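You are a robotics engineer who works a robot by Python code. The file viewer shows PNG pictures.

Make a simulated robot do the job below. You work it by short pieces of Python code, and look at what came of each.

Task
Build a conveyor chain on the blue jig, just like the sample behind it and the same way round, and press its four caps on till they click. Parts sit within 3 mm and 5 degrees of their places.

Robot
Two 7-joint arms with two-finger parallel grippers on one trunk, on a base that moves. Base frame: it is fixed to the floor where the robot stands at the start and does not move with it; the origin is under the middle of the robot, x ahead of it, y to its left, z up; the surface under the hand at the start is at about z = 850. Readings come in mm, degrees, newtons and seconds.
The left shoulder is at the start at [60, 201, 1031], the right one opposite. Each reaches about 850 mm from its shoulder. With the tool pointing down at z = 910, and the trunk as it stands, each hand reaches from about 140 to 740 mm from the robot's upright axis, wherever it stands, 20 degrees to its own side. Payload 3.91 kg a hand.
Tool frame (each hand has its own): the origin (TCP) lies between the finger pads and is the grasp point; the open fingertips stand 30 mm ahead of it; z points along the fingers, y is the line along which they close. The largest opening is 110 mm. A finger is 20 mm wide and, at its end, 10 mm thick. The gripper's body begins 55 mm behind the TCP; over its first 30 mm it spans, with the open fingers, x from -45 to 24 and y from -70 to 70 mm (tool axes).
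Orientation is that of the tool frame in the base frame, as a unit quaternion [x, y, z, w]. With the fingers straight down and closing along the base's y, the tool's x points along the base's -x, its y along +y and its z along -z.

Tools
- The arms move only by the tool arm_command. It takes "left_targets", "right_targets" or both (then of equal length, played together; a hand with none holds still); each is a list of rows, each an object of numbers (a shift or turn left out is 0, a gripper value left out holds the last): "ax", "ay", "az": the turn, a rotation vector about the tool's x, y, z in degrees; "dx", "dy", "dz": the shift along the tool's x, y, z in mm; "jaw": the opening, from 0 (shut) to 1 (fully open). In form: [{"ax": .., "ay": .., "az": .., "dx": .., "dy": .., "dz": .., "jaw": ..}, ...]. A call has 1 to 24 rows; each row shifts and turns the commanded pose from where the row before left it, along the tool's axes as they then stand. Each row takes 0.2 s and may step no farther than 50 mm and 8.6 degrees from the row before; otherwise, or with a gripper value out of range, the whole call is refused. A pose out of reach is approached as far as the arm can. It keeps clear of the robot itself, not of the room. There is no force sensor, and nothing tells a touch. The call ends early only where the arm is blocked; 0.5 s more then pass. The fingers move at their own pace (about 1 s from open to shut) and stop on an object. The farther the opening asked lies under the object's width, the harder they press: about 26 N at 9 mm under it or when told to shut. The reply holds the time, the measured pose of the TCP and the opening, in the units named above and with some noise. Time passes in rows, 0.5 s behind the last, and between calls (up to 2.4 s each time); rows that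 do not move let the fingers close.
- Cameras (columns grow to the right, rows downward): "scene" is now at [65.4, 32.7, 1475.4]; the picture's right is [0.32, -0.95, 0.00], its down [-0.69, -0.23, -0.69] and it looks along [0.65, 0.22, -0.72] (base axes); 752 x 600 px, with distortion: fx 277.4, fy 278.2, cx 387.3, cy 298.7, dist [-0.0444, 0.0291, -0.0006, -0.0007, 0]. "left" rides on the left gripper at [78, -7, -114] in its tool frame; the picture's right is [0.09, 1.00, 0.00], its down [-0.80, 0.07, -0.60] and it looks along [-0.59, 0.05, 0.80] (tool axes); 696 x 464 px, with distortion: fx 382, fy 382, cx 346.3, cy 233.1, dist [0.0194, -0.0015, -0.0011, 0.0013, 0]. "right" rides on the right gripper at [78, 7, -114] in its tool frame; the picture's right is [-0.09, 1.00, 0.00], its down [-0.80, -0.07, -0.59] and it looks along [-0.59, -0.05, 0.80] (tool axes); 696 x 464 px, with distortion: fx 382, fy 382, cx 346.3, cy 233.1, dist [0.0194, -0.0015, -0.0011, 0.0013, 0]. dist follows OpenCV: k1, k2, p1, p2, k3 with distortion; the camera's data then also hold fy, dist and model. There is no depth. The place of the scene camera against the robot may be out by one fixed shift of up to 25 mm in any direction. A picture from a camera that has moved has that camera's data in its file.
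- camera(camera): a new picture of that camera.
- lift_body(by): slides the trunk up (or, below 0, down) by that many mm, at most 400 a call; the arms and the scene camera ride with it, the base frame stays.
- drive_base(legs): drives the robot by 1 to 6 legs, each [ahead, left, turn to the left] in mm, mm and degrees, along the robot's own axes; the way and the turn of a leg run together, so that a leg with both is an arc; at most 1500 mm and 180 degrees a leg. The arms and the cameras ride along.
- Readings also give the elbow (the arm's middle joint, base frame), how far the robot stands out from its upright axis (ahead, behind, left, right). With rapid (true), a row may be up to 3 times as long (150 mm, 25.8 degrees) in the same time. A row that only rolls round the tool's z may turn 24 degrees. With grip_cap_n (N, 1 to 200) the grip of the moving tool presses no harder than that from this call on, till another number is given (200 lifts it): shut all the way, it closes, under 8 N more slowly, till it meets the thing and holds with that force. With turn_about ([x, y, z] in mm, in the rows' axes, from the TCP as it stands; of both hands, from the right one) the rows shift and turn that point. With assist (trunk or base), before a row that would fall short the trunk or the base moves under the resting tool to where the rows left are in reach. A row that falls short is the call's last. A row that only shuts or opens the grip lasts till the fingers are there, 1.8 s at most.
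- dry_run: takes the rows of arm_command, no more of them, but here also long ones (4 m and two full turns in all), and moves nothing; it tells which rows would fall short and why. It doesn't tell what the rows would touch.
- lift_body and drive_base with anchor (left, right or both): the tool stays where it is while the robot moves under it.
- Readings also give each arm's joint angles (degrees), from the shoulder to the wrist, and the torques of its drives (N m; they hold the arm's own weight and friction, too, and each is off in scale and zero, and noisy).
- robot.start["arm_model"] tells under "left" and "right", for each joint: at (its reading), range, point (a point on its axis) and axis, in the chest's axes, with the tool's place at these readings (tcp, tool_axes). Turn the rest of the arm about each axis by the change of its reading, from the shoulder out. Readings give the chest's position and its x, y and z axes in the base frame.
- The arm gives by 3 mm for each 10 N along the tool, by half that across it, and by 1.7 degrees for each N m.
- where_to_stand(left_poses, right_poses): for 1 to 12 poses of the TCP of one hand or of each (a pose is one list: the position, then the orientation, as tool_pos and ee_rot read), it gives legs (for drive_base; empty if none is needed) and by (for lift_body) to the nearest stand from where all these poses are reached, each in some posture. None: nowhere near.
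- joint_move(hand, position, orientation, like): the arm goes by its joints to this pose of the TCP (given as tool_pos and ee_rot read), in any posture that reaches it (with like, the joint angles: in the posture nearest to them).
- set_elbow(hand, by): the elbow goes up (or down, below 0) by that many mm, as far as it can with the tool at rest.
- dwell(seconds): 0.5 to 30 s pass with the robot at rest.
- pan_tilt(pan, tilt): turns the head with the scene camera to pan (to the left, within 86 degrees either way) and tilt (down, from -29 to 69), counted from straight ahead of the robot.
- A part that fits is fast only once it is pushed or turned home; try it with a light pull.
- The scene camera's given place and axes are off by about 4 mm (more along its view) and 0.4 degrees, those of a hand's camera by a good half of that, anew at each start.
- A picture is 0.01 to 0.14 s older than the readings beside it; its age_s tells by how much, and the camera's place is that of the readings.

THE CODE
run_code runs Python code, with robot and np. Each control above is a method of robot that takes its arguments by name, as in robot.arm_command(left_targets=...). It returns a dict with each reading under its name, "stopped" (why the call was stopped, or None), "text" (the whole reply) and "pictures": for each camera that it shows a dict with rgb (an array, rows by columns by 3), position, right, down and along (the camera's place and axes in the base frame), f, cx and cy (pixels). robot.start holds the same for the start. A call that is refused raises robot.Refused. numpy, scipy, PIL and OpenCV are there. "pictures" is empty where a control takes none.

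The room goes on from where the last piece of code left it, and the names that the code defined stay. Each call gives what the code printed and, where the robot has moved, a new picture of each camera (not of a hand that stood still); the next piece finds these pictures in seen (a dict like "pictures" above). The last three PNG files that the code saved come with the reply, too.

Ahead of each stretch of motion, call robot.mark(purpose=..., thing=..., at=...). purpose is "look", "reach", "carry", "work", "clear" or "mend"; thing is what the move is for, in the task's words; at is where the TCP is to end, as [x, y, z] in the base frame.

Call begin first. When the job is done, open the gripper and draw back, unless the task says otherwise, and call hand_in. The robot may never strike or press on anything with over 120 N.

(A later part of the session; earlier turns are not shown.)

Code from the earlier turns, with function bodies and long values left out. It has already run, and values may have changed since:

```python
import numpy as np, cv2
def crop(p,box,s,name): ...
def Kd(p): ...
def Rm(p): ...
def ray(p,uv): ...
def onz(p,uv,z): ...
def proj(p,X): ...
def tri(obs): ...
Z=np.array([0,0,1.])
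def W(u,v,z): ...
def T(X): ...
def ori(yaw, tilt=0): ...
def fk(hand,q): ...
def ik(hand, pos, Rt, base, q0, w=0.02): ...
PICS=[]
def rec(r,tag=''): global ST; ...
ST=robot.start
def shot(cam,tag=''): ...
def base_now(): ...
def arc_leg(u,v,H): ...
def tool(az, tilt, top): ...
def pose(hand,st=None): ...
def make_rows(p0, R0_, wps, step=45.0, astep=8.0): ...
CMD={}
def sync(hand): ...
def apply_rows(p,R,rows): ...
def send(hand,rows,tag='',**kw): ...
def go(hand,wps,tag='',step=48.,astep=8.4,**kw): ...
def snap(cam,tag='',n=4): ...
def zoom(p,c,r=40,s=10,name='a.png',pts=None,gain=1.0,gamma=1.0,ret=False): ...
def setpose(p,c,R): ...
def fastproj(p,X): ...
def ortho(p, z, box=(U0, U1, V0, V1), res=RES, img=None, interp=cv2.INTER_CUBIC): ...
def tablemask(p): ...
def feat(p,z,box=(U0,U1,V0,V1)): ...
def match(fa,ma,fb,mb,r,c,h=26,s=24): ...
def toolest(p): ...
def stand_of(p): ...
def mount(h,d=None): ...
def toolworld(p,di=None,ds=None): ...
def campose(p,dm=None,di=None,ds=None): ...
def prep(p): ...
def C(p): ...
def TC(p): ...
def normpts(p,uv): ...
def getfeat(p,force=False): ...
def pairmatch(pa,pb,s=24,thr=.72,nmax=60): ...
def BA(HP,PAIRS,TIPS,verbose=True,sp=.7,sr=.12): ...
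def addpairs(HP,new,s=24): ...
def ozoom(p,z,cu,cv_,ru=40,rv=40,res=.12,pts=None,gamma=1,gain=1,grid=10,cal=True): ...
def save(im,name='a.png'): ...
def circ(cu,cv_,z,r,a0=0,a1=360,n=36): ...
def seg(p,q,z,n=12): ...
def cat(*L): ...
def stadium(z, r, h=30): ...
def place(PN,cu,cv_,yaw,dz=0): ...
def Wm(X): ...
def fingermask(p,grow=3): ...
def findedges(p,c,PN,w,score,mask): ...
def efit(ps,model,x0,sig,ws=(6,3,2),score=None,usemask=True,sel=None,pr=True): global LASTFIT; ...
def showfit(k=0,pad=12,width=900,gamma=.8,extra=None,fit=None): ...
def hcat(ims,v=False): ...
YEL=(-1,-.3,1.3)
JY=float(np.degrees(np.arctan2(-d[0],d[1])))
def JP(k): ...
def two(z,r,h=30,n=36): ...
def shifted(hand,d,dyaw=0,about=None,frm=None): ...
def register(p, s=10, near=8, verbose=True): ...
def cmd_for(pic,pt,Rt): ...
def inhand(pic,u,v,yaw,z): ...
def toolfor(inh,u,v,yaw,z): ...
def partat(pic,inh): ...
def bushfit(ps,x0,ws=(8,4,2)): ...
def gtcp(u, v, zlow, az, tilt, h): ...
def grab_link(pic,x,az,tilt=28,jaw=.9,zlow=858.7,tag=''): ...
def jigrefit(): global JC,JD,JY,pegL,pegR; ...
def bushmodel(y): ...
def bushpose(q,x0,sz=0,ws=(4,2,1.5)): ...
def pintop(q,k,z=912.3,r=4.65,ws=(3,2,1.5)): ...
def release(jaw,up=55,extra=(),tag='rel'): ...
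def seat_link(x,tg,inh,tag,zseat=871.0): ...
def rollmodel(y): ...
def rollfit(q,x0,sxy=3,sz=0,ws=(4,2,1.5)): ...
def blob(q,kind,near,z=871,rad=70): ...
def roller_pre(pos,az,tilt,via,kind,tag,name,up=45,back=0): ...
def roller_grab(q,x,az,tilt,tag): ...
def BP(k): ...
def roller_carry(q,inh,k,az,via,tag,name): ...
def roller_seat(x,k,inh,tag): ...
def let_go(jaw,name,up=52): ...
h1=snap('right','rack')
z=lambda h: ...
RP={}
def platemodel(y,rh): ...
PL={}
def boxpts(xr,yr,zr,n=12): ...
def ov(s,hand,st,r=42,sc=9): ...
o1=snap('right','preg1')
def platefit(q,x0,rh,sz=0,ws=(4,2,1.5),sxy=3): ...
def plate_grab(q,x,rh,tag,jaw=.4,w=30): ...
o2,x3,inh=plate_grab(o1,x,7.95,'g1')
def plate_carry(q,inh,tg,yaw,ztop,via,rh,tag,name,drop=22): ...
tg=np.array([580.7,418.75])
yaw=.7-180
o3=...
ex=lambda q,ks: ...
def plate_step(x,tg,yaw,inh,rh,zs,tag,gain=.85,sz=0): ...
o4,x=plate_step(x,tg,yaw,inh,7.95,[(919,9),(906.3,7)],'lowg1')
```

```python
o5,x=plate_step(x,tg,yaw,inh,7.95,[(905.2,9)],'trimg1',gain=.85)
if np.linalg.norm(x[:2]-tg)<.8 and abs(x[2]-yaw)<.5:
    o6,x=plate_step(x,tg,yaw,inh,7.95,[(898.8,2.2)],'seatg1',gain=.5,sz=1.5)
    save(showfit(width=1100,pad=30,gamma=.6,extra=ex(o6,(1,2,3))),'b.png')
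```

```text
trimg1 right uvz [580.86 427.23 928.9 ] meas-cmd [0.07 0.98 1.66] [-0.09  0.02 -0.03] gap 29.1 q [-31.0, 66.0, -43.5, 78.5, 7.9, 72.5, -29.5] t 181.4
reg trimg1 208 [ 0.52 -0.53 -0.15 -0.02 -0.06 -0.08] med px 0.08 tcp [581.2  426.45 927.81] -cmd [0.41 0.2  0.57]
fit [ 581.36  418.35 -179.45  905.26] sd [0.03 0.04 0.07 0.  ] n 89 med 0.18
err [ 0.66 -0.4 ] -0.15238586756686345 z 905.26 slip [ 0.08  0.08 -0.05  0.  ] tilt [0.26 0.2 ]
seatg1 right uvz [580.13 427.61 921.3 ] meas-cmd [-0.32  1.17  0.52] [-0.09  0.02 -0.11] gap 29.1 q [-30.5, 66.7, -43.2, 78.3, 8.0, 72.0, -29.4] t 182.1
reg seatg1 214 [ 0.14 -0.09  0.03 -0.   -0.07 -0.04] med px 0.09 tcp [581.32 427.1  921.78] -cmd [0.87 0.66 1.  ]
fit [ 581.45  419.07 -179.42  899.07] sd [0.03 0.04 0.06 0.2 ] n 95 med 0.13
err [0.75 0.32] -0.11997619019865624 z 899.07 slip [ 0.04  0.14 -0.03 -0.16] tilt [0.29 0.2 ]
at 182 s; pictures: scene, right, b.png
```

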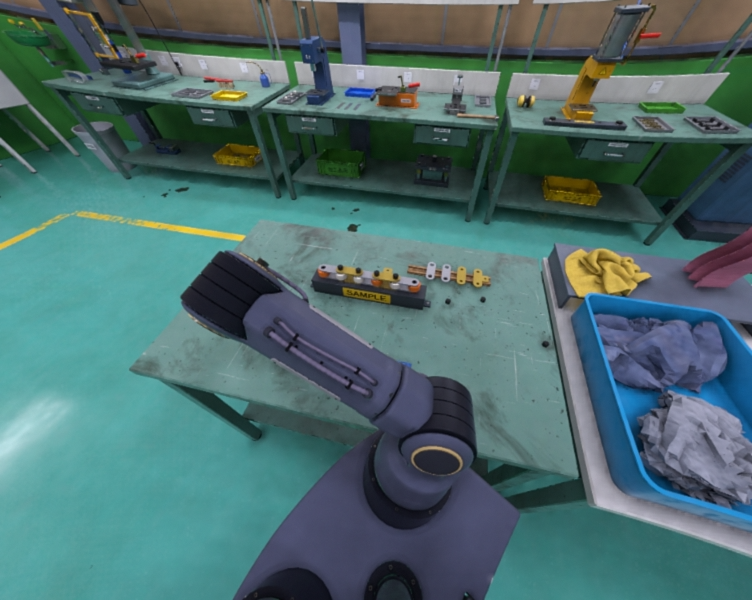

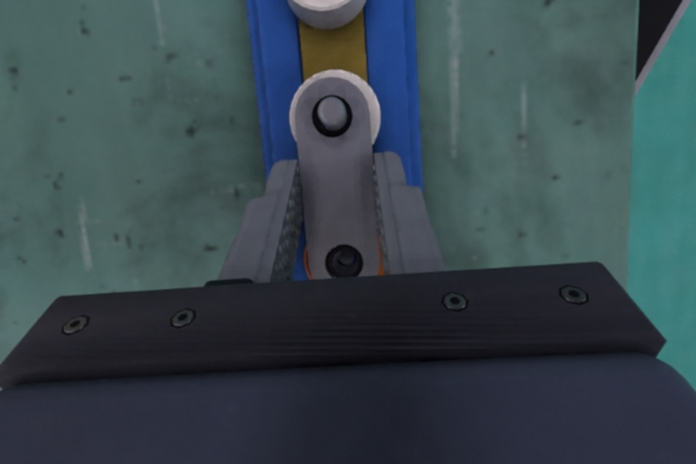

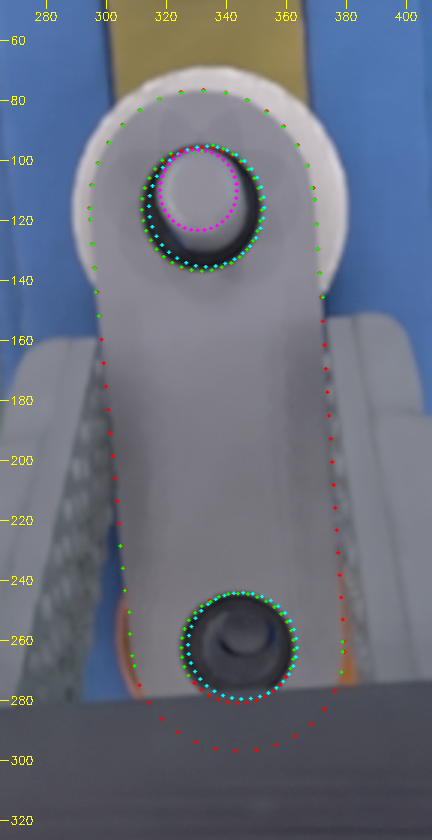

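```python
p0,R0_=CMD['right']
rel=[(p0,R0_,.4),(p0+20*Z,R0_,.4,25),(p0+W(0,-15,60),R0_,.4),(p0+W(10,-55,85),R0_,.4)]
robot.mark(purpose='clear',thing='grey plate on bushes 1 and 2',at=list(map(float,rel[-1][0])))
go('right',rel,'rel'); q=snap('right','rel'); register(q); relq=q
G1=platefit(q,x,7.95,2)
for k in (3,4): RP[k]=rollfit(q,[*JP(k),893],2,.5); print(k,RP[k][:2]-JP(k))
def plate_pre(n,rh,via,name,jaw=.4):
    az=PL[n][2]+90; Rg=tool(az,28,1); g=gtcp(*PL[n][:2],858,az,28,8.5)
    wps=via+[(g+W(-45,5,115),Rg,jaw),(g+W(-4,0,45),Rg,jaw,38)]
    t=robot.dry_run(right_targets=make_rows(*CMD['right'],wps+[(g,Rg,None)],step=300,astep=30))['text'];print(t); assert t.startswith('every row')
    robot.mark(purpose='reach',thing=name,at=list(map(float,g)))
    go('right',wps,'pre'+n); q=snap('right','pre'+n); register(q)
    x=platefit(q,PL[n],rh,2,ws=(6,3,1.5)); print('vs map',x[:4]-PL[n][:4])
    assert np.linalg.norm(x[:2]-PL[n][:2])<2
    return q,x
q,x=plate_pre('g2',7.95,[(W(770,220,1025),tool(-40,28,1),.4)],'second grey inner plate')
u2,x3,inh=plate_grab(q,x,7.95,'g2')
save(hcat([ozoom(relq,899,582,370,35,110,.16,gamma=.8)]),'b.png')
```

```text
rel right uvz [ 588.32  371.83 1007.  ] meas-cmd [-2.13  0.39  1.22] [ 0.08  0.06 -0.03] gap 44.0 q [-37.2, 52.0, -48.9, 90.2, 2.6, 74.6, -32.3] t 184.0
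reg rel 190 [ 0.51 -0.29  0.39 -0.02 -0.04 -0.06] med px 0.06 tcp [ 589.02  371.51 1006.94] -cmd [-1.43  0.07  1.16]
fit [ 581.47  419.13 -179.5   899.35] sd [0.12 0.11 0.28 0.88] n 66 med 0.13
fit [581.65 328.69 893.42] sd [0.07 0.08 0.4 ] n 70 med 0.29
3 [-0.11 -0.08]
fit [582.18 269.18 893.29] sd [0.07 0.17 0.43] n 55 med 0.38
4 [-0.24  0.4 ]
every row is in reach
preg2 right uvz [989.8  111.08 934.3 ] meas-cmd [0.93 2.14 0.12] [-0.05 -0.22  0.02] gap 44.0 q [47.3, 37.4, -9.4, 80.0, -24.1, 19.8, -155.0] t 187.8
reg preg2 93 [-0.29 -1.47  0.05  0.04 -0.06  0.05] med px 0.17 tcp [989.07 109.66 934.39] -cmd [0.2  0.72 0.21]
fit [1001.43  109.3   -89.31  866.58] sd [0.04 0.03 0.06 0.19] n 144 med 0.09
vs map [ 0.06  0.25 -0.06 -0.36]
downg2 right uvz [992.78 109.34 888.5 ] meas-cmd [ 0.05  0.87 -0.25] [-0.2   0.09  0.21] gap 44.0 q [48.5, 43.4, -9.8, 77.8, -24.7, 16.4, -153.8] t 188.8
reg downg2 101 [-0.25 -1.29 -0.09  0.2  -0.14  0.03] med px 0.21 tcp [992.68 108.58 888.81] -cmd [-0.05  0.11  0.05]
fit [1001.45  109.13  -89.23  866.54] sd [0.04 0.03 0.06 0.17] n 120 med 0.15
tcp err [-0.26 -0.61 -0.15]
gripg2 right uvz [992.76 109.25 888.4 ] meas-cmd [ 0.03  0.77 -0.35] [0.16 0.36 0.08] gap 29.1 q [49.2, 43.3, -8.9, 77.7, -24.4, 16.6, -154.3] t 189.6
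reg gripg2 126 [-0.13 -1.4   0.16  0.19 -0.09  0.02] med px 0.2 tcp [992.68 108.47 888.92] -cmd [-0.05 -0.01  0.16]
fit [1001.51  108.72  -89.24  866.54] sd [0.04 0.03 0.06 0.18] n 98 med 0.17
at 190 s; pictures: scene, right, b.png
```

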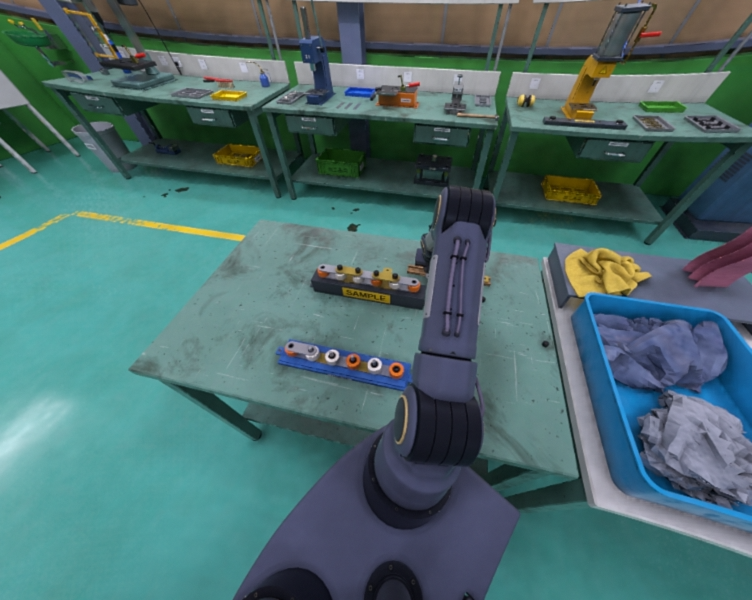

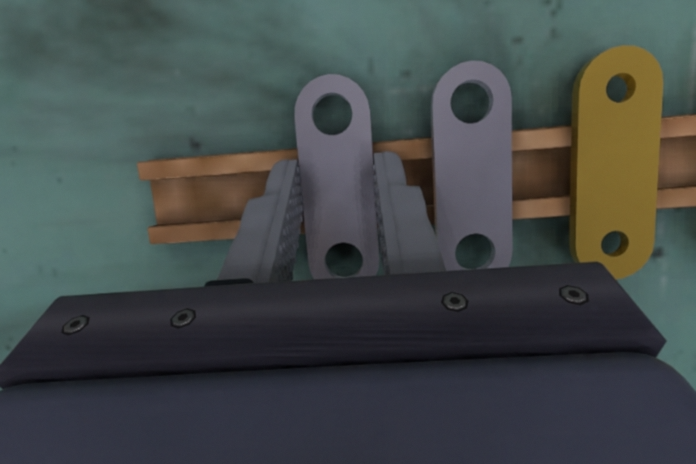

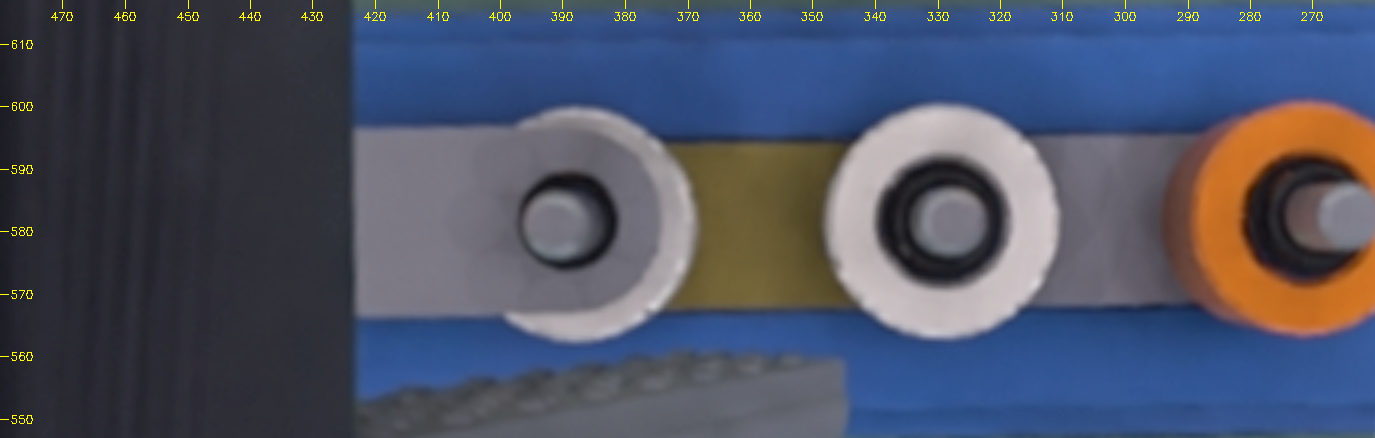

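```python
OFF=np.array([0.3,0.4,0.6])
def settle(q,x,w=.6):
    # where the part will hang once the arm's lag after a long move is gone
    o=T(toolworld(q)[0]-q['cmd'][0]); y=np.array(x,float); d=w*(OFF-o); y[:2]+=d[:2]; y[3]+=d[2]; return y
def plate_seat(q,x,tg,yaw,inh,rh,tag,zlow,zseat,tol=.8):
    q,x=plate_step(settle(q,x),tg,yaw,inh,rh,[(x[3]-3,9),(zlow,7)],'low'+tag,gain=1.)
    for i in range(2):
        if np.linalg.norm(x[:2]-tg)+abs(x[2]-yaw)*.4>tol+.15: q,x=plate_step(x,tg,yaw,inh,rh,[(min(x[3],zlow),9)],'trim'+tag,gain=.8)
    if np.linalg.norm(x[:2]-tg)+abs(x[2]-yaw)*.4>tol+.15: print('CHECK'); return q,x,False
    q,x=plate_step(x,tg,yaw,inh,rh,[(zseat,2.4)],'seat'+tag,gain=.5,sz=1.5)
    return q,x,x[3]<zseat+1.5
tg=np.array([581.95,298.85]); yaw=.55-180
q,x=plate_carry(u2,inh,tg,yaw,921.5,lambda ph,Rh,R0_:[(W(955,120,1010),R0_,None),(W(800,190,1025),tool(-35,28,1),None),(ph+W(35,-15,50),tool(-82,28,1),None)],7.95,'g2','grey inner plate onto bushes 3 and 4')
assert np.linalg.norm(x[:2]-tg)<3.5
q,x,ok=plate_seat(q,x,tg,yaw,inh,7.95,'g2',906,898.7);print(ok)
save(showfit(width=1100,pad=30,gamma=.6,extra=ex(q,(3,4))),'b.png')
```

```text
every row is in reach
hovg2 right uvz [580.66 309.01 945.1 ] meas-cmd [-1.12  1.31  1.39] [-0.    0.16  0.11] gap 29.1 q [-24.5, 45.9, -31.4, 104.9, -13.0, 59.6, -19.0] t 194.2
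reg hovg2 194 [ 0.3  -0.39 -0.11 -0.11 -0.09  0.  ] med px 0.09 tcp [581.2  308.72 945.24] -cmd [-0.59  1.03  1.53]
fit [ 581.45  299.79 -179.53  922.94] sd [0.03 0.04 0.07 0.  ] n 94 med 0.19
err [-0.5   0.94] -0.0793730472130676 slip [0.01 0.09 0.01] tilt [0.08 0.48]
lowg2 right uvz [579.99 308.34 927.6 ] meas-cmd [-1.75  1.22  0.27] [-0.07  0.21 -0.08] gap 29.1 q [-23.2, 48.2, -30.9, 105.1, -12.8, 57.0, -18.8] t 195.2
reg lowg2 201 [ 0.32 -0.87 -0.13 -0.14  0.01 -0.05] med px 0.11 tcp [581.41 307.01 927.55] -cmd [-0.33 -0.12  0.23]
fit [ 581.67  298.03 -179.59  905.27] sd [0.03 0.04 0.06 0.  ] n 93 med 0.16
err [-0.28 -0.82] -0.1434630810399824 z 905.27 slip [ 0.05  0.09 -0.05  0.  ] tilt [-0.01  0.59]
seatg2 right uvz [580.9  309.57 920.8 ] meas-cmd [-0.98  2.03  0.05] [-0.16  0.18  0.1 ] gap 29.1 q [-22.7, 49.0, -30.7, 105.0, -12.7, 56.1, -18.9] t 196.0
reg seatg2 213 [ 0.64 -0.85  0.57  0.04 -0.04 -0.09] med px 0.1 tcp [581.85 307.33 921.81] -cmd [-0.02 -0.21  1.06]
fit [ 582.1   298.43 -179.52  899.69] sd [0.03 0.04 0.06 0.18] n 98 med 0.11
err [ 0.15 -0.42] -0.0684584306714271 z 899.69 slip [ 0.02  0.11 -0.01  0.18] tilt [0.04 0.43]
True
at 196 s; pictures: scene, right, b.png
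```

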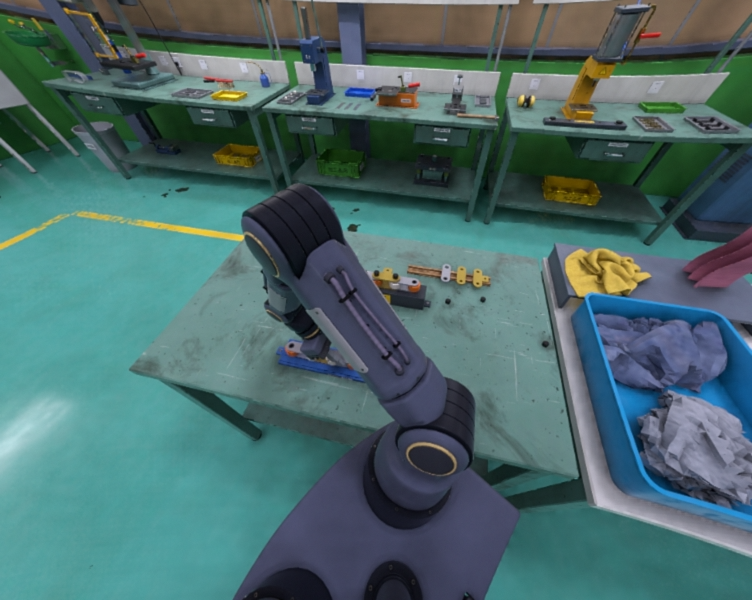

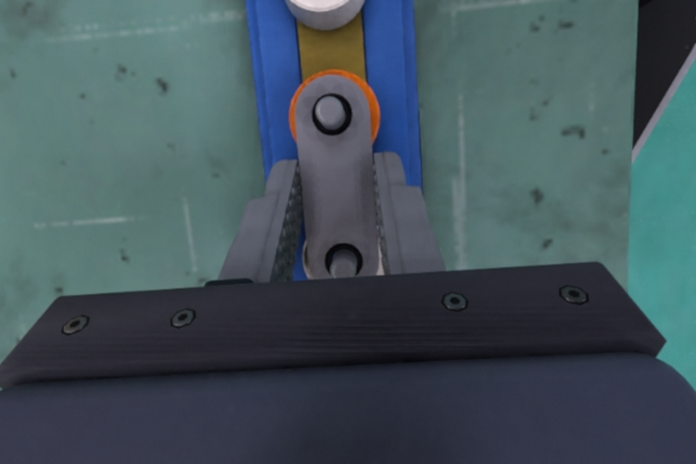

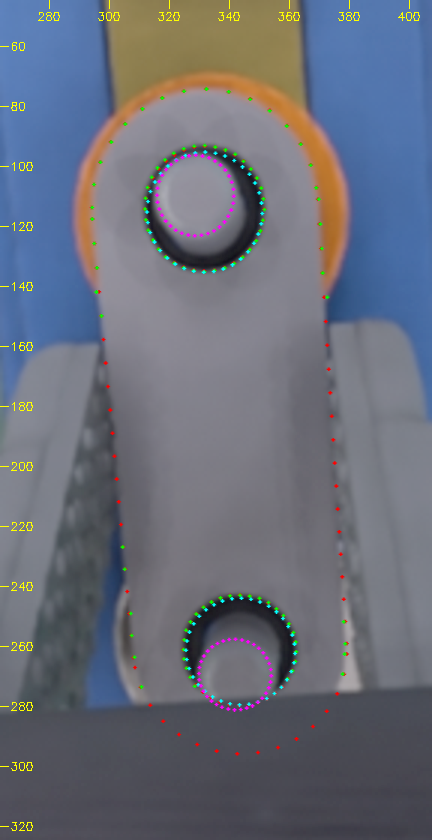

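```python
OFF=np.array([0.1,0.1,0.6])
def plate_release(name,d=(10,-55,85),jaw=.4):
    p0,R0_=CMD['right']
    rel=[(p0,R0_,jaw),(p0+20*Z,R0_,jaw,25),(p0+W(d[0]*.1,d[1]*.27,60),R0_,jaw),(p0+W(*d),R0_,jaw)]
    robot.mark(purpose='clear',thing=name,at=list(map(float,rel[-1][0])))
    go('right',rel,'rel'); q=snap('right','rel'); register(q); return q
relq=plate_release('grey plate on bushes 3 and 4')
G2=platefit(relq,x,7.95,2)
for k in (5,6): RP[k]=rollfit(relq,[*JP(k),893],2,.5); print(k,RP[k][:2]-JP(k))
q,x=plate_pre('g3',7.95,[(W(770,130,1025),tool(-40,28,1),.4)],'third grey inner plate')
v2,x3,inh=plate_grab(q,x,7.95,'g3')
tg=(RP[5][:2]+RP[6][:2])/4+(JP(5)+JP(6))/4; yaw=.5-180
q,x=plate_carry(v2,inh,tg,yaw,921.5,lambda ph,Rh,R0_:[(W(955,60,1005),R0_,None),(W(790,100,1015),tool(-38,28,1),None),(ph+W(35,-12,50),tool(-82,28,1),None)],7.95,'g3','grey inner plate onto bushes 5 and 6')
assert np.linalg.norm(x[:2]-tg)<3.5
q,x,ok=plate_seat(q,x,tg,yaw,inh,7.95,'g3',906,898.7);print(ok)
save(showfit(width=1100,pad=30,gamma=.6,extra=ex(q,(5,6))),'b.png')
```

```text
rel right uvz [ 591.13  251.15 1004.1 ] meas-cmd [-0.74 -1.39 -1.65] [0.08 0.27 0.01] gap 44.0 q [-27.5, 31.1, -35.9, 113.5, -19.2, 64.1, -20.4] t 197.9
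reg rel 213 [-0.14  0.43  0.5   0.03 -0.03 -0.04] med px 0.07 tcp [ 591.68  252.07 1004.47] -cmd [-0.19 -0.47 -1.29]
fit [ 582.29  298.51 -179.57  899.76] sd [0.14 0.1  0.31 0.85] n 69 med 0.14
fit [583.24 208.91 893.37] sd [0.07 0.08 0.4 ] n 65 med 0.2
5 [0.17 0.12]
fit [583.28 149.26 893.09] sd [0.07 0.16 0.44] n 53 med 0.33
6 [-0.45  0.47]
every row is in reach
preg3 right uvz [988.11  57.43 933.8 ] meas-cmd [-1.27  3.37 -0.38] [0.1  0.14 0.19] gap 44.0 q [62.3, 35.7, 3.9, 80.7, -30.9, 20.4, -157.3] t 201.8
reg preg3 175 [-0.   -1.71 -0.55 -0.   -0.01  0.02] med px 0.19 tcp [988.55  55.4  933.76] -cmd [-0.84  1.34 -0.42]
fit [1002.05   54.2   -89.33  866.56] sd [0.04 0.03 0.06 0.19] n 144 med 0.08
vs map [ 0.16  0.03 -0.08 -0.78]
downg3 right uvz [993.45  55.65 888.9 ] meas-cmd [-0.94  2.89 -0.46] [0.12 0.2  0.07] gap 44.0 q [61.3, 41.7, 1.0, 78.6, -32.6, 16.1, -154.6] t 202.7
reg downg3 108 [ 0.51 -1.64 -0.43  0.07  0.09  0.11] med px 0.27 tcp [993.63  54.33 888.64] -cmd [-0.76  1.56 -0.73]
fit [1002.1    54.08  -89.3   866.92] sd [0.04 0.03 0.06 0.17] n 117 med 0.16
tcp err [ 0.08  0.23 -0.3 ]
gripg3 right uvz [993.35  56.09 889.  ] meas-cmd [-1.05  3.32 -0.36] [0.01 0.19 0.04] gap 29.4 q [61.2, 41.8, 1.0, 78.6, -32.6, 16.2, -154.6] t 203.7
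reg gripg3 132 [ 0.44 -1.63 -0.44  0.12  0.03  0.13] med px 0.23 tcp [993.46  54.76 888.69] -cmd [-0.93  2.   -0.68]
fit [1002.11   54.81  -89.44  866.79] sd [0.04 0.03 0.06 0.18] n 94 med 0.16
every row is in reach
hovg3 right uvz [584.11 187.97 944.2 ] meas-cmd [-0.12  2.38  0.13] [ 0.12 -0.06  0.16] gap 29.4 q [1.3, 28.8, -10.0, 126.2, -40.0, 53.9, -3.3] t 208.5
reg hovg3 144 [ 0.43 -1.21  0.23 -0.05 -0.02 -0.09] med px 0.09 tcp [584.25 185.73 944.63] -cmd [0.02 0.13 0.56]
fit [ 584.41  177.16 -179.49  922.75] sd [0.03 0.04 0.07 0.  ] n 94 med 0.19
err [ 1.09 -1.77] 0.005714325472467863 slip [-0.    0.13  0.05] tilt [0.37 0.1 ]
lowg3 right uvz [581.77 188.52 927.2 ] meas-cmd [-1.33  1.13 -0.09] [ 0.12 -0.06  0.16] gap 29.4 q [1.7, 32.5, -10.5, 125.8, -41.2, 50.9, -1.6] t 209.5
reg lowg3 153 [ 0.54 -0.35 -0.9  -0.05  0.07 -0.09] med px 0.1 tcp [583.75 187.9  926.89] -cmd [ 0.66  0.52 -0.4 ]
fit [ 583.93  179.35 -179.61  905.02] sd [0.03 0.04 0.07 0.  ] n 87 med 0.16
err [0.6  0.41] -0.11062091901931126 z 905.02 slip [ 0.02  0.14 -0.06  0.  ] tilt [0.33 0.11]
seatg3 right uvz [582.85 189.6  921.6 ] meas-cmd [0.06 2.42 0.62] [ 0.11 -0.08  0.04] gap 29.4 q [1.8, 33.6, -10.7, 125.8, -41.6, 49.8, -1.0] t 210.4
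reg seatg3 153 [ 0.37 -0.74 -0.46 -0.01  0.08 -0.05] med px 0.09 tcp [583.22 188.03 921.19] -cmd [0.42 0.86 0.21]
fit [ 583.39  179.53 -179.56  899.32] sd [0.03 0.04 0.06 0.18] n 94 med 0.08
err [0.06 0.59] -0.06023890644260632 z 899.32 slip [ 0.02  0.17 -0.03  0.02] tilt [0.31 0.06]
True
at 210 s; pictures: scene, right, b.png
```

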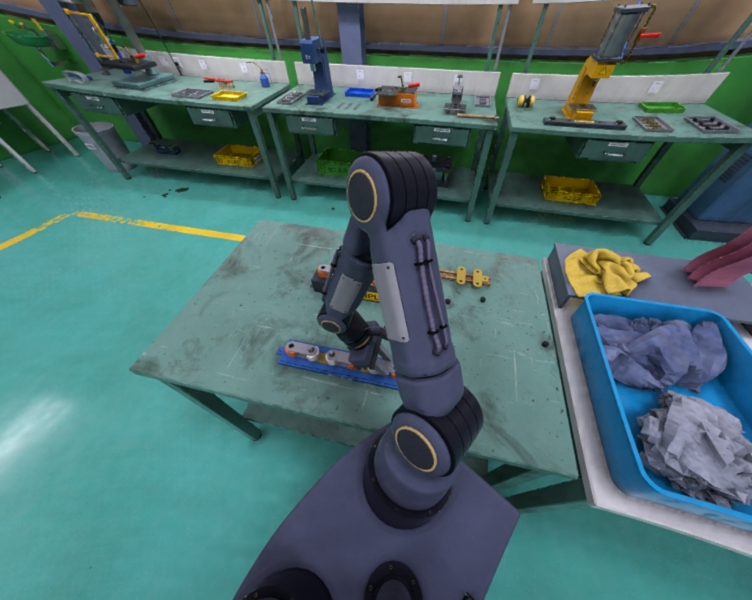

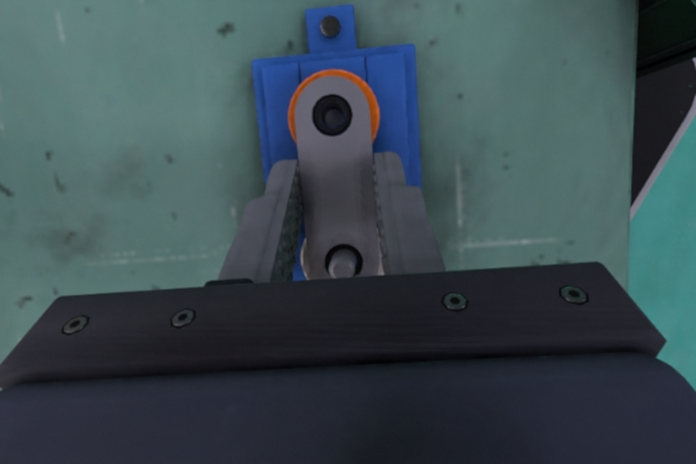

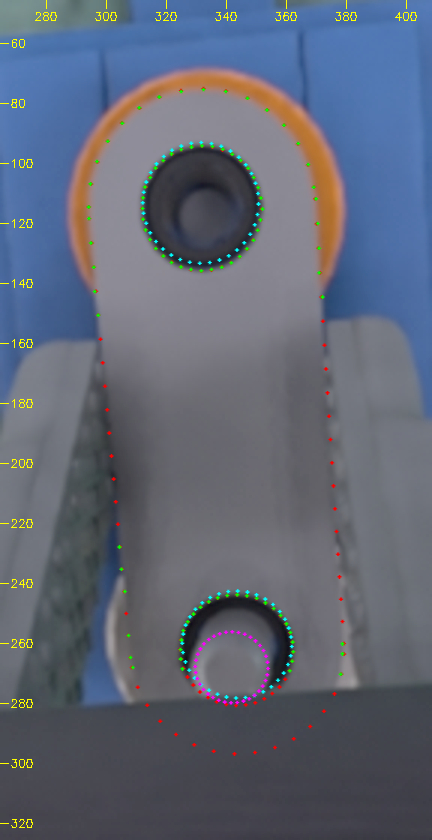

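```python
relq=plate_release('grey plate on bushes 5 and 6',d=(10,20,85))
G3=platefit(relq,x,7.95,2); p5=pintop(relq,5); print(JP(5))
q,x=plate_pre('y1',5.1,[(W(770,90,1020),tool(-45,28,1),.4)],'plain yellow outer plate')
xx=efit(q,lambda y:platemodel(y,y[4]),[*x,5.2],[3,3,3,3,1],ws=(3,1.5))
w2_,x3,inh=plate_grab(q,x,5.15,'y1')
save(zoom(w2_,(338,185),(60,115),5,ret=True),'a.png')
tg=np.array([581.7,358.85]); yaw=.45-180
q,x=plate_carry(w2_,inh,tg,yaw,922,lambda ph,Rh,R0_:[(W(955,20,1000),R0_,None),(W(790,160,1025),tool(-38,28,1),None),(ph+W(35,-30,50),tool(-82,28,1),None)],5.15,'y1','plain outer plate onto pins 2 and 3',drop=18)
save(showfit(width=1300,pad=30,gamma=.6,extra=ex(q,(2,3,4))),'b.png')
```

```text
rel right uvz [ 593.98  206.7  1006.4 ] meas-cmd [ 1.19 -0.48  0.42] [ 0.11 -0.08  0.04] gap 44.0 q [-1.5, 20.9, -7.6, 120.7, -34.5, 67.2, -8.9] t 212.3
reg rel 185 [-0.55 -0.06  0.25 -0.02  0.02 -0.03] med px 0.07 tcp [ 593.38  207.37 1006.45] -cmd [0.59 0.19 0.48]
fit [ 583.34  179.53 -179.58  898.91] sd [0.04 0.05 0.08 0.27] n 142 med 0.11
fit [583.2  209.07 912.3    5.16] sd [0.07 0.08 0.   0.05] n 36 med 0.14
[583.07 208.78]
every row is in reach
prey1 right uvz [990.1    0.64 935.4 ] meas-cmd [0.08 1.49 1.22] [-0.05  0.01 -0.03] gap 44.0 q [76.9, 35.8, 16.4, 79.7, -34.9, 21.9, -162.0] t 216.4
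reg prey1 165 [ 0.35 -1.44  0.15  0.16  0.03  0.11] med px 0.17 tcp [990.14  -1.07 935.06] -cmd [ 0.11 -0.22  0.88]
fit [1002.76   -0.87  -89.31  866.85] sd [0.04 0.03 0.07 0.19] n 144 med 0.11
vs map [ 0.23 -0.13  0.01 -0.59]
fit [1002.76   -0.87  -89.31  866.8     5.17] sd [0.04 0.03 0.06 0.19 0.03] n 144 med 0.09
downy1 right uvz [994.51  -0.29 889.4 ] meas-cmd [0.36 0.46 1.05] [0.11 0.05 0.09] gap 44.0 q [75.1, 41.6, 13.1, 77.9, -37.1, 17.5, -159.7] t 217.4
reg downy1 111 [-0.25 -0.88 -0.66  0.12 -0.03  0.05] med px 0.18 tcp [993.76  -0.65 888.8 ] -cmd [-0.38  0.1   0.45]
fit [1002.75   -0.89  -89.31  866.84] sd [0.04 0.03 0.05 0.16] n 126 med 0.16
tcp err [-0.49  0.32 -0.43]
gripy1 right uvz [994.43   0.24 889.8 ] meas-cmd [0.28 0.99 1.45] [0.19 0.06 0.23] gap 29.3 q [75.3, 41.6, 13.4, 77.7, -37.0, 17.8, -159.9] t 218.1
reg gripy1 127 [ 0.28 -1.57 -0.2   0.13  0.03  0.06] med px 0.14 tcp [994.27  -1.46 889.72] -cmd [ 0.13 -0.71  1.37]
fit [1002.75   -1.29  -89.28  866.79] sd [0.04 0.03 0.06 0.16] n 104 med 0.14
every row is in reach
hovy1 right uvz [582.61 370.3  944.  ] meas-cmd [1.17 2.26 0.44] [-0.06  0.06  0.42] gap 29.3 q [1.1, 48.9, 8.1, 91.7, -35.9, 75.8, 1.6] t 222.9
reg hovy1 207 [-1.2  -0.28 -0.53  0.01 -0.05 -0.05] med px 0.08 tcp [581.84 370.14 944.01] -cmd [0.39 2.1  0.45]
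fit [ 581.97  361.69 -179.4   921.14] sd [0.03 0.04 0.07 0.  ] n 102 med 0.27
err [0.27 2.84] 0.15197657589760638 slip [-0.04  0.19  0.05] tilt [0.07 0.37]
at 223 s; pictures: scene, right, a.png, b.png
```

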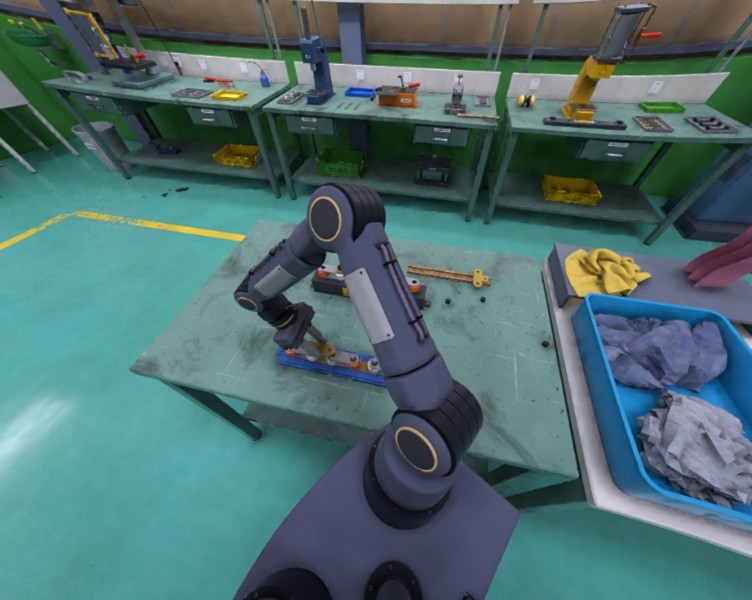

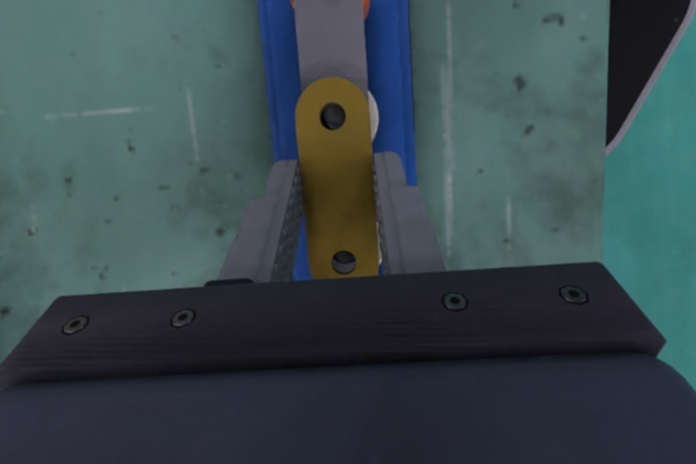

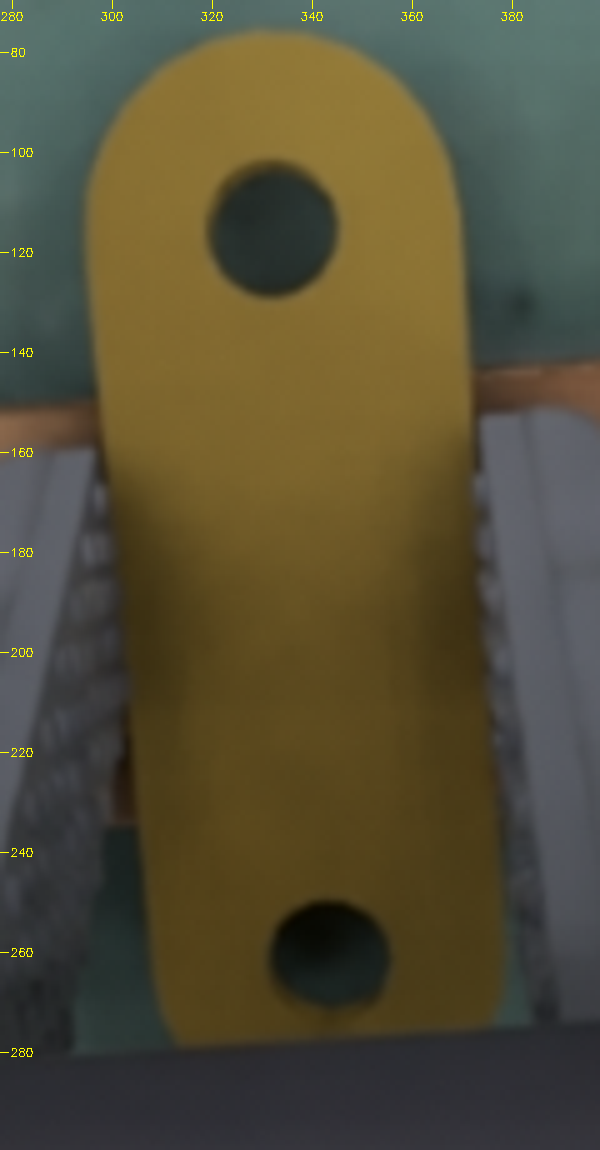

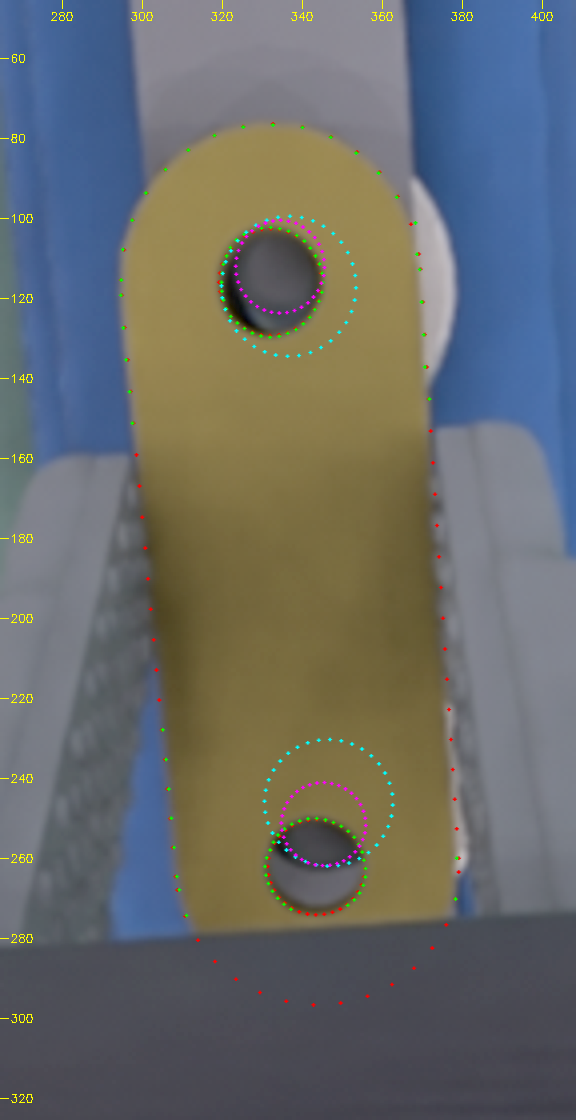

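```python
OFF=np.array([0.3,0.5,0.4])
q,x=plate_step(settle(q,x,.5),tg,yaw,inh,5.15,[(920,9)],'lowy1',gain=1.)
save(showfit(width=1300,pad=30,gamma=.6,extra=ex(q,(2,3,4))),'b.png')
```

```text
lowy1 right uvz [581.01 368.73 944.2 ] meas-cmd [-0.23  2.73  1.75] [-0.04 -0.06  0.11] gap 29.3 q [1.3, 48.8, 8.0, 92.2, -35.7, 75.4, 2.1] t 223.4
reg lowy1 213 [-0.15 -0.58 -0.54 -0.03 -0.   -0.08] med px 0.08 tcp [581.3  367.8  943.28] -cmd [0.07 1.8  0.83]
fit [ 581.39  359.29 -179.86  920.42] sd [0.03 0.04 0.07 0.  ] n 102 med 0.26
err [-0.31  0.44] -0.31299526812154 z 920.42 slip [-0.02  0.17  0.1   0.  ] tilt [0.1  0.49]
at 223 s; pictures: scene, b.png
```

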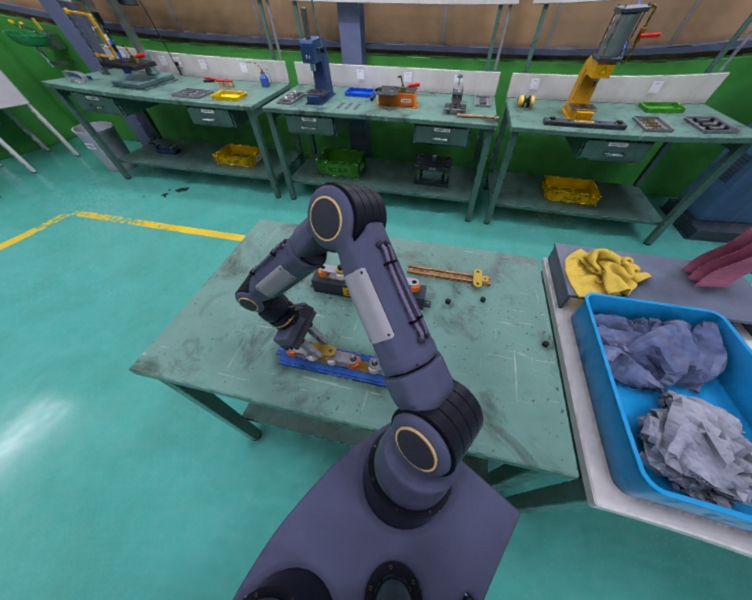

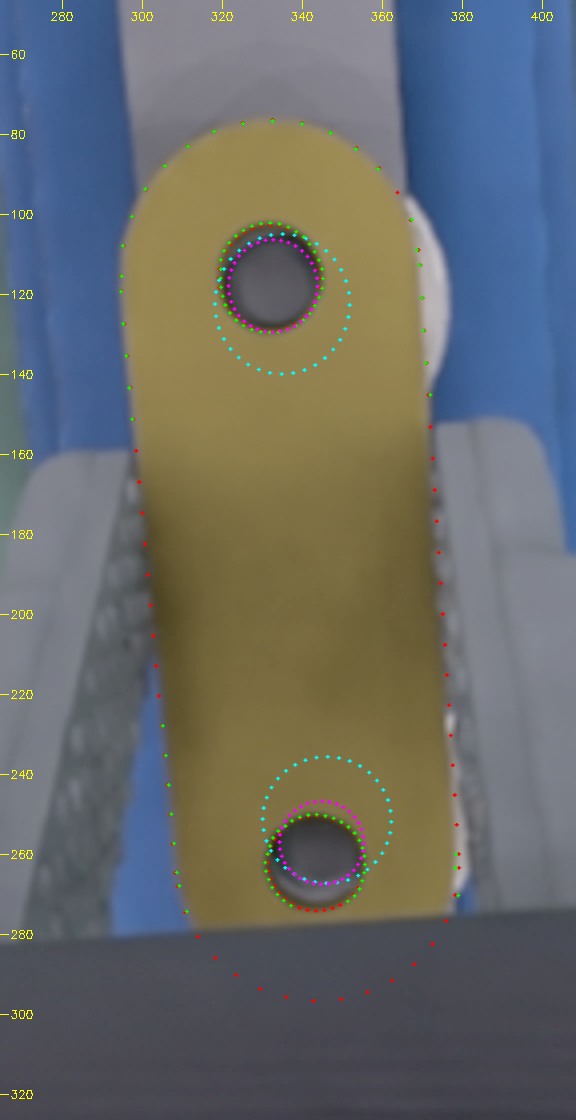

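```python
q,x=plate_step(x,tg,yaw,inh,5.15,[(912.5,2.7)],'insy1',gain=.6,sz=1.5)
assert x[3]<914.5
q,x=plate_step(x,tg,yaw,inh,5.15,[(903.8,3)],'seaty1',gain=.5,sz=1.5)
save(showfit(width=1300,pad=30,gamma=.6,extra=ex(q,(2,3,4))),'b.png')
```

```text
insy1 right uvz [580.56 369.86 935.3 ] meas-cmd [-0.84  4.13  0.77] [ 0.04  0.05 -0.03] gap 29.3 q [1.5, 49.6, 7.7, 92.4, -36.1, 74.2, 2.2] t 224.3
reg insy1 219 [ 0.66 -1.29 -0.28  0.02  0.01 -0.07] med px 0.08 tcp [581.24 367.04 934.8 ] -cmd [-0.16  1.31  0.27]
fit [ 581.22  358.39 -180.27  911.56] sd [0.04 0.04 0.08 0.19] n 101 med 0.39
err [-0.48 -0.46] -0.7224977894616131 z 911.56 slip [-0.11 -0.03 -0.37 -0.36] tilt [0.03 0.31]
seaty1 right uvz [581.02 367.9  927.8 ] meas-cmd [-0.57  1.95  1.03] [0.01 0.14 0.01] gap 29.3 q [1.6, 50.5, 7.5, 92.5, -36.6, 73.3, 2.2] t 225.2
reg seaty1 234 [-0.65 -0.83 -0.24 -0.   -0.05 -0.03] med px 0.09 tcp [581.23 366.39 927.39] -cmd [-0.36  0.43  0.62]
fit [ 581.55  357.34 -179.48  906.21] sd [0.04 0.04 0.08 0.21] n 83 med 0.19
err [-0.15 -1.51] 0.06662596875446525 z 906.21 slip [ 0.18 -0.43 -0.03  1.7 ] tilt [-0.02  0.32]
at 225 s; pictures: scene, right, b.png
```

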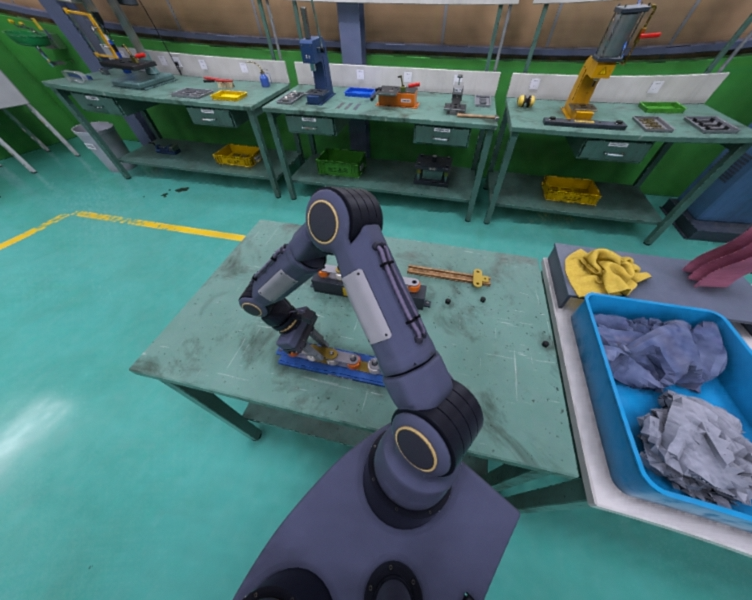

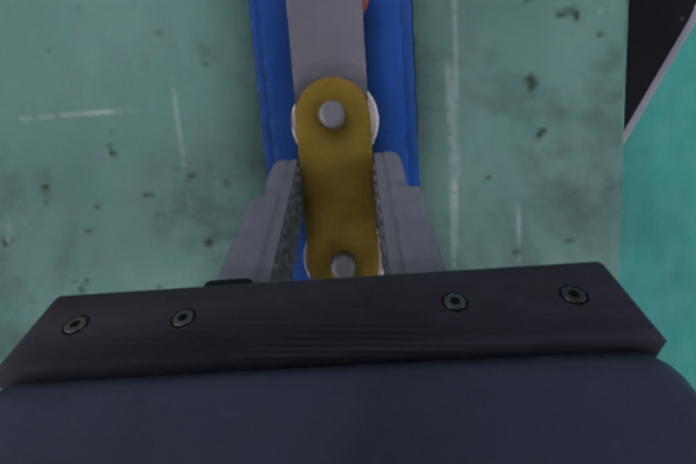

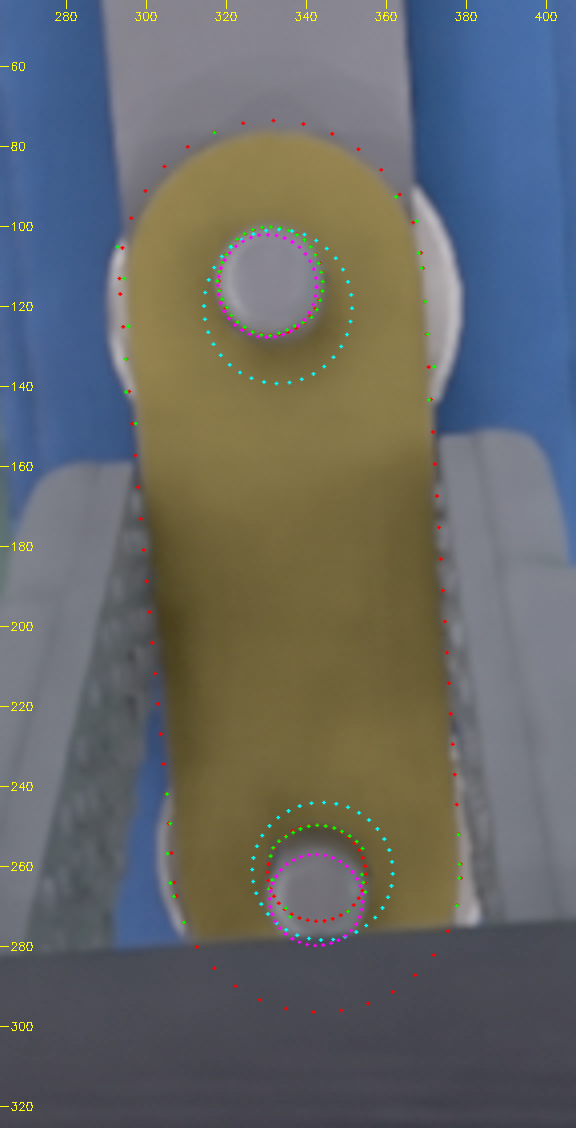

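```python
relq=plate_release('plain outer plate on pins 2 and 3',d=(8,-95,75))
p4=pintop(relq,4,r=5.);p5=pintop(relq,5,r=5.);print(JP(4),JP(5))
def tabshape(z,L=38,hw=14):
    return cat(seg((15,-30),(15,-16),z,6),seg((15,16),(15,30),z,6),seg((-15,30),(-15,-30),z,20),circ(0,30,z,15,0,180,16),circ(0,-30,z,15,180,360,16),
               seg((17,-hw),(L-5,-hw),z,7),seg((L,-hw+5),(L,hw-5),z,8),seg((L-5,hw),(17,hw),z,7))
def holes(z,r):
    a,n=two(z,r); return a,-n
def silh(PN,cam,th=5):
    X,N=PN; X=X.copy(); f=((cam-X)*N).sum(1)>0; X[f,2]-=th*0.9; X[~f,2]-=th*0.05; return X,N
preq=[p for p in PICS if p['tag']=='prey1'][0]
def tabmodel(y,cam,L=38,hw=14): return silh(place(cat(tabshape(y[3],L,hw),holes(y[3],5.2)),*y[:3]),cam)
for p in (h1,preq):
    cam=T(C(p)['position']); Y2=efit(p,lambda y:tabmodel(y,cam,y[4],y[5]),[*PL['y2'][:3],866.8,38,14],[3,3,3,1,2,2],ws=(4,2,1.5),score=YEL)
save(hcat([showfit(width=700,pad=15),ozoom(relq,912,582,240,35,70,.16,gamma=.8)]))
az=Y2[2]+90; Rg=tool(az,15,0)
ca=Y2[:2]+11.5*np.array([np.cos(np.radians(Y2[2])),np.sin(np.radians(Y2[2]))])
g=gtcp(*ca,858.5,az,15,4.1); print(T(g))
wps=[(W(740,120,1015),tool(-125,12,1),.62),(W(900,-20,1000),tool(-168,-10,1),.62),(g+W(-10,0,50),Rg,.62,40)]
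Rp=tool(90+JY,15,0)
print(robot.dry_run(right_targets=make_rows(*CMD['right'],wps+[(g,Rg,None),(g+100*Z,Rg,None),(W(760,120,1020),tool(55,15,0),None),(W(594,235,950),Rp,None),(W(594,235,925),Rp,None)],step=300,astep=30))['text'])
```

```text
rel right uvz [ 588.42  271.83 1002.4 ] meas-cmd [-1.18  0.87  0.63] [0.01 0.18 0.16] gap 44.5 q [5.1, 29.7, 7.2, 110.1, -35.4, 74.3, -2.3] t 227.3
reg rel 252 [-0.08 -0.68 -0.32  0.   -0.02 -0.15] med px 0.07 tcp [ 588.94  271.67 1002.51] -cmd [-0.66  0.71  0.73]
fit [582.35 269.03 912.3    5.08] sd [0.07 0.07 0.   0.05] n 36 med 0.02
fit [583.1  209.27 912.3    4.87] sd [0.08 0.07 0.   0.05] n 36 med 0.21
[582.42 268.78] [583.07 208.78]
fit [1003.95  -59.79  -89.03  865.84   39.74   13.68] sd [0.12 0.16 0.12 0.45 0.18 0.18] n 145 med 0.24
fit [1003.59  -59.13  -89.47  866.59   37.95   13.99] sd [0.06 0.1  0.1  0.37 0.12 0.08] n 95 med 0.15
[999.6  -70.67 890.07]
every row is in reach
at 227 s; pictures: scene, right, a.png
```

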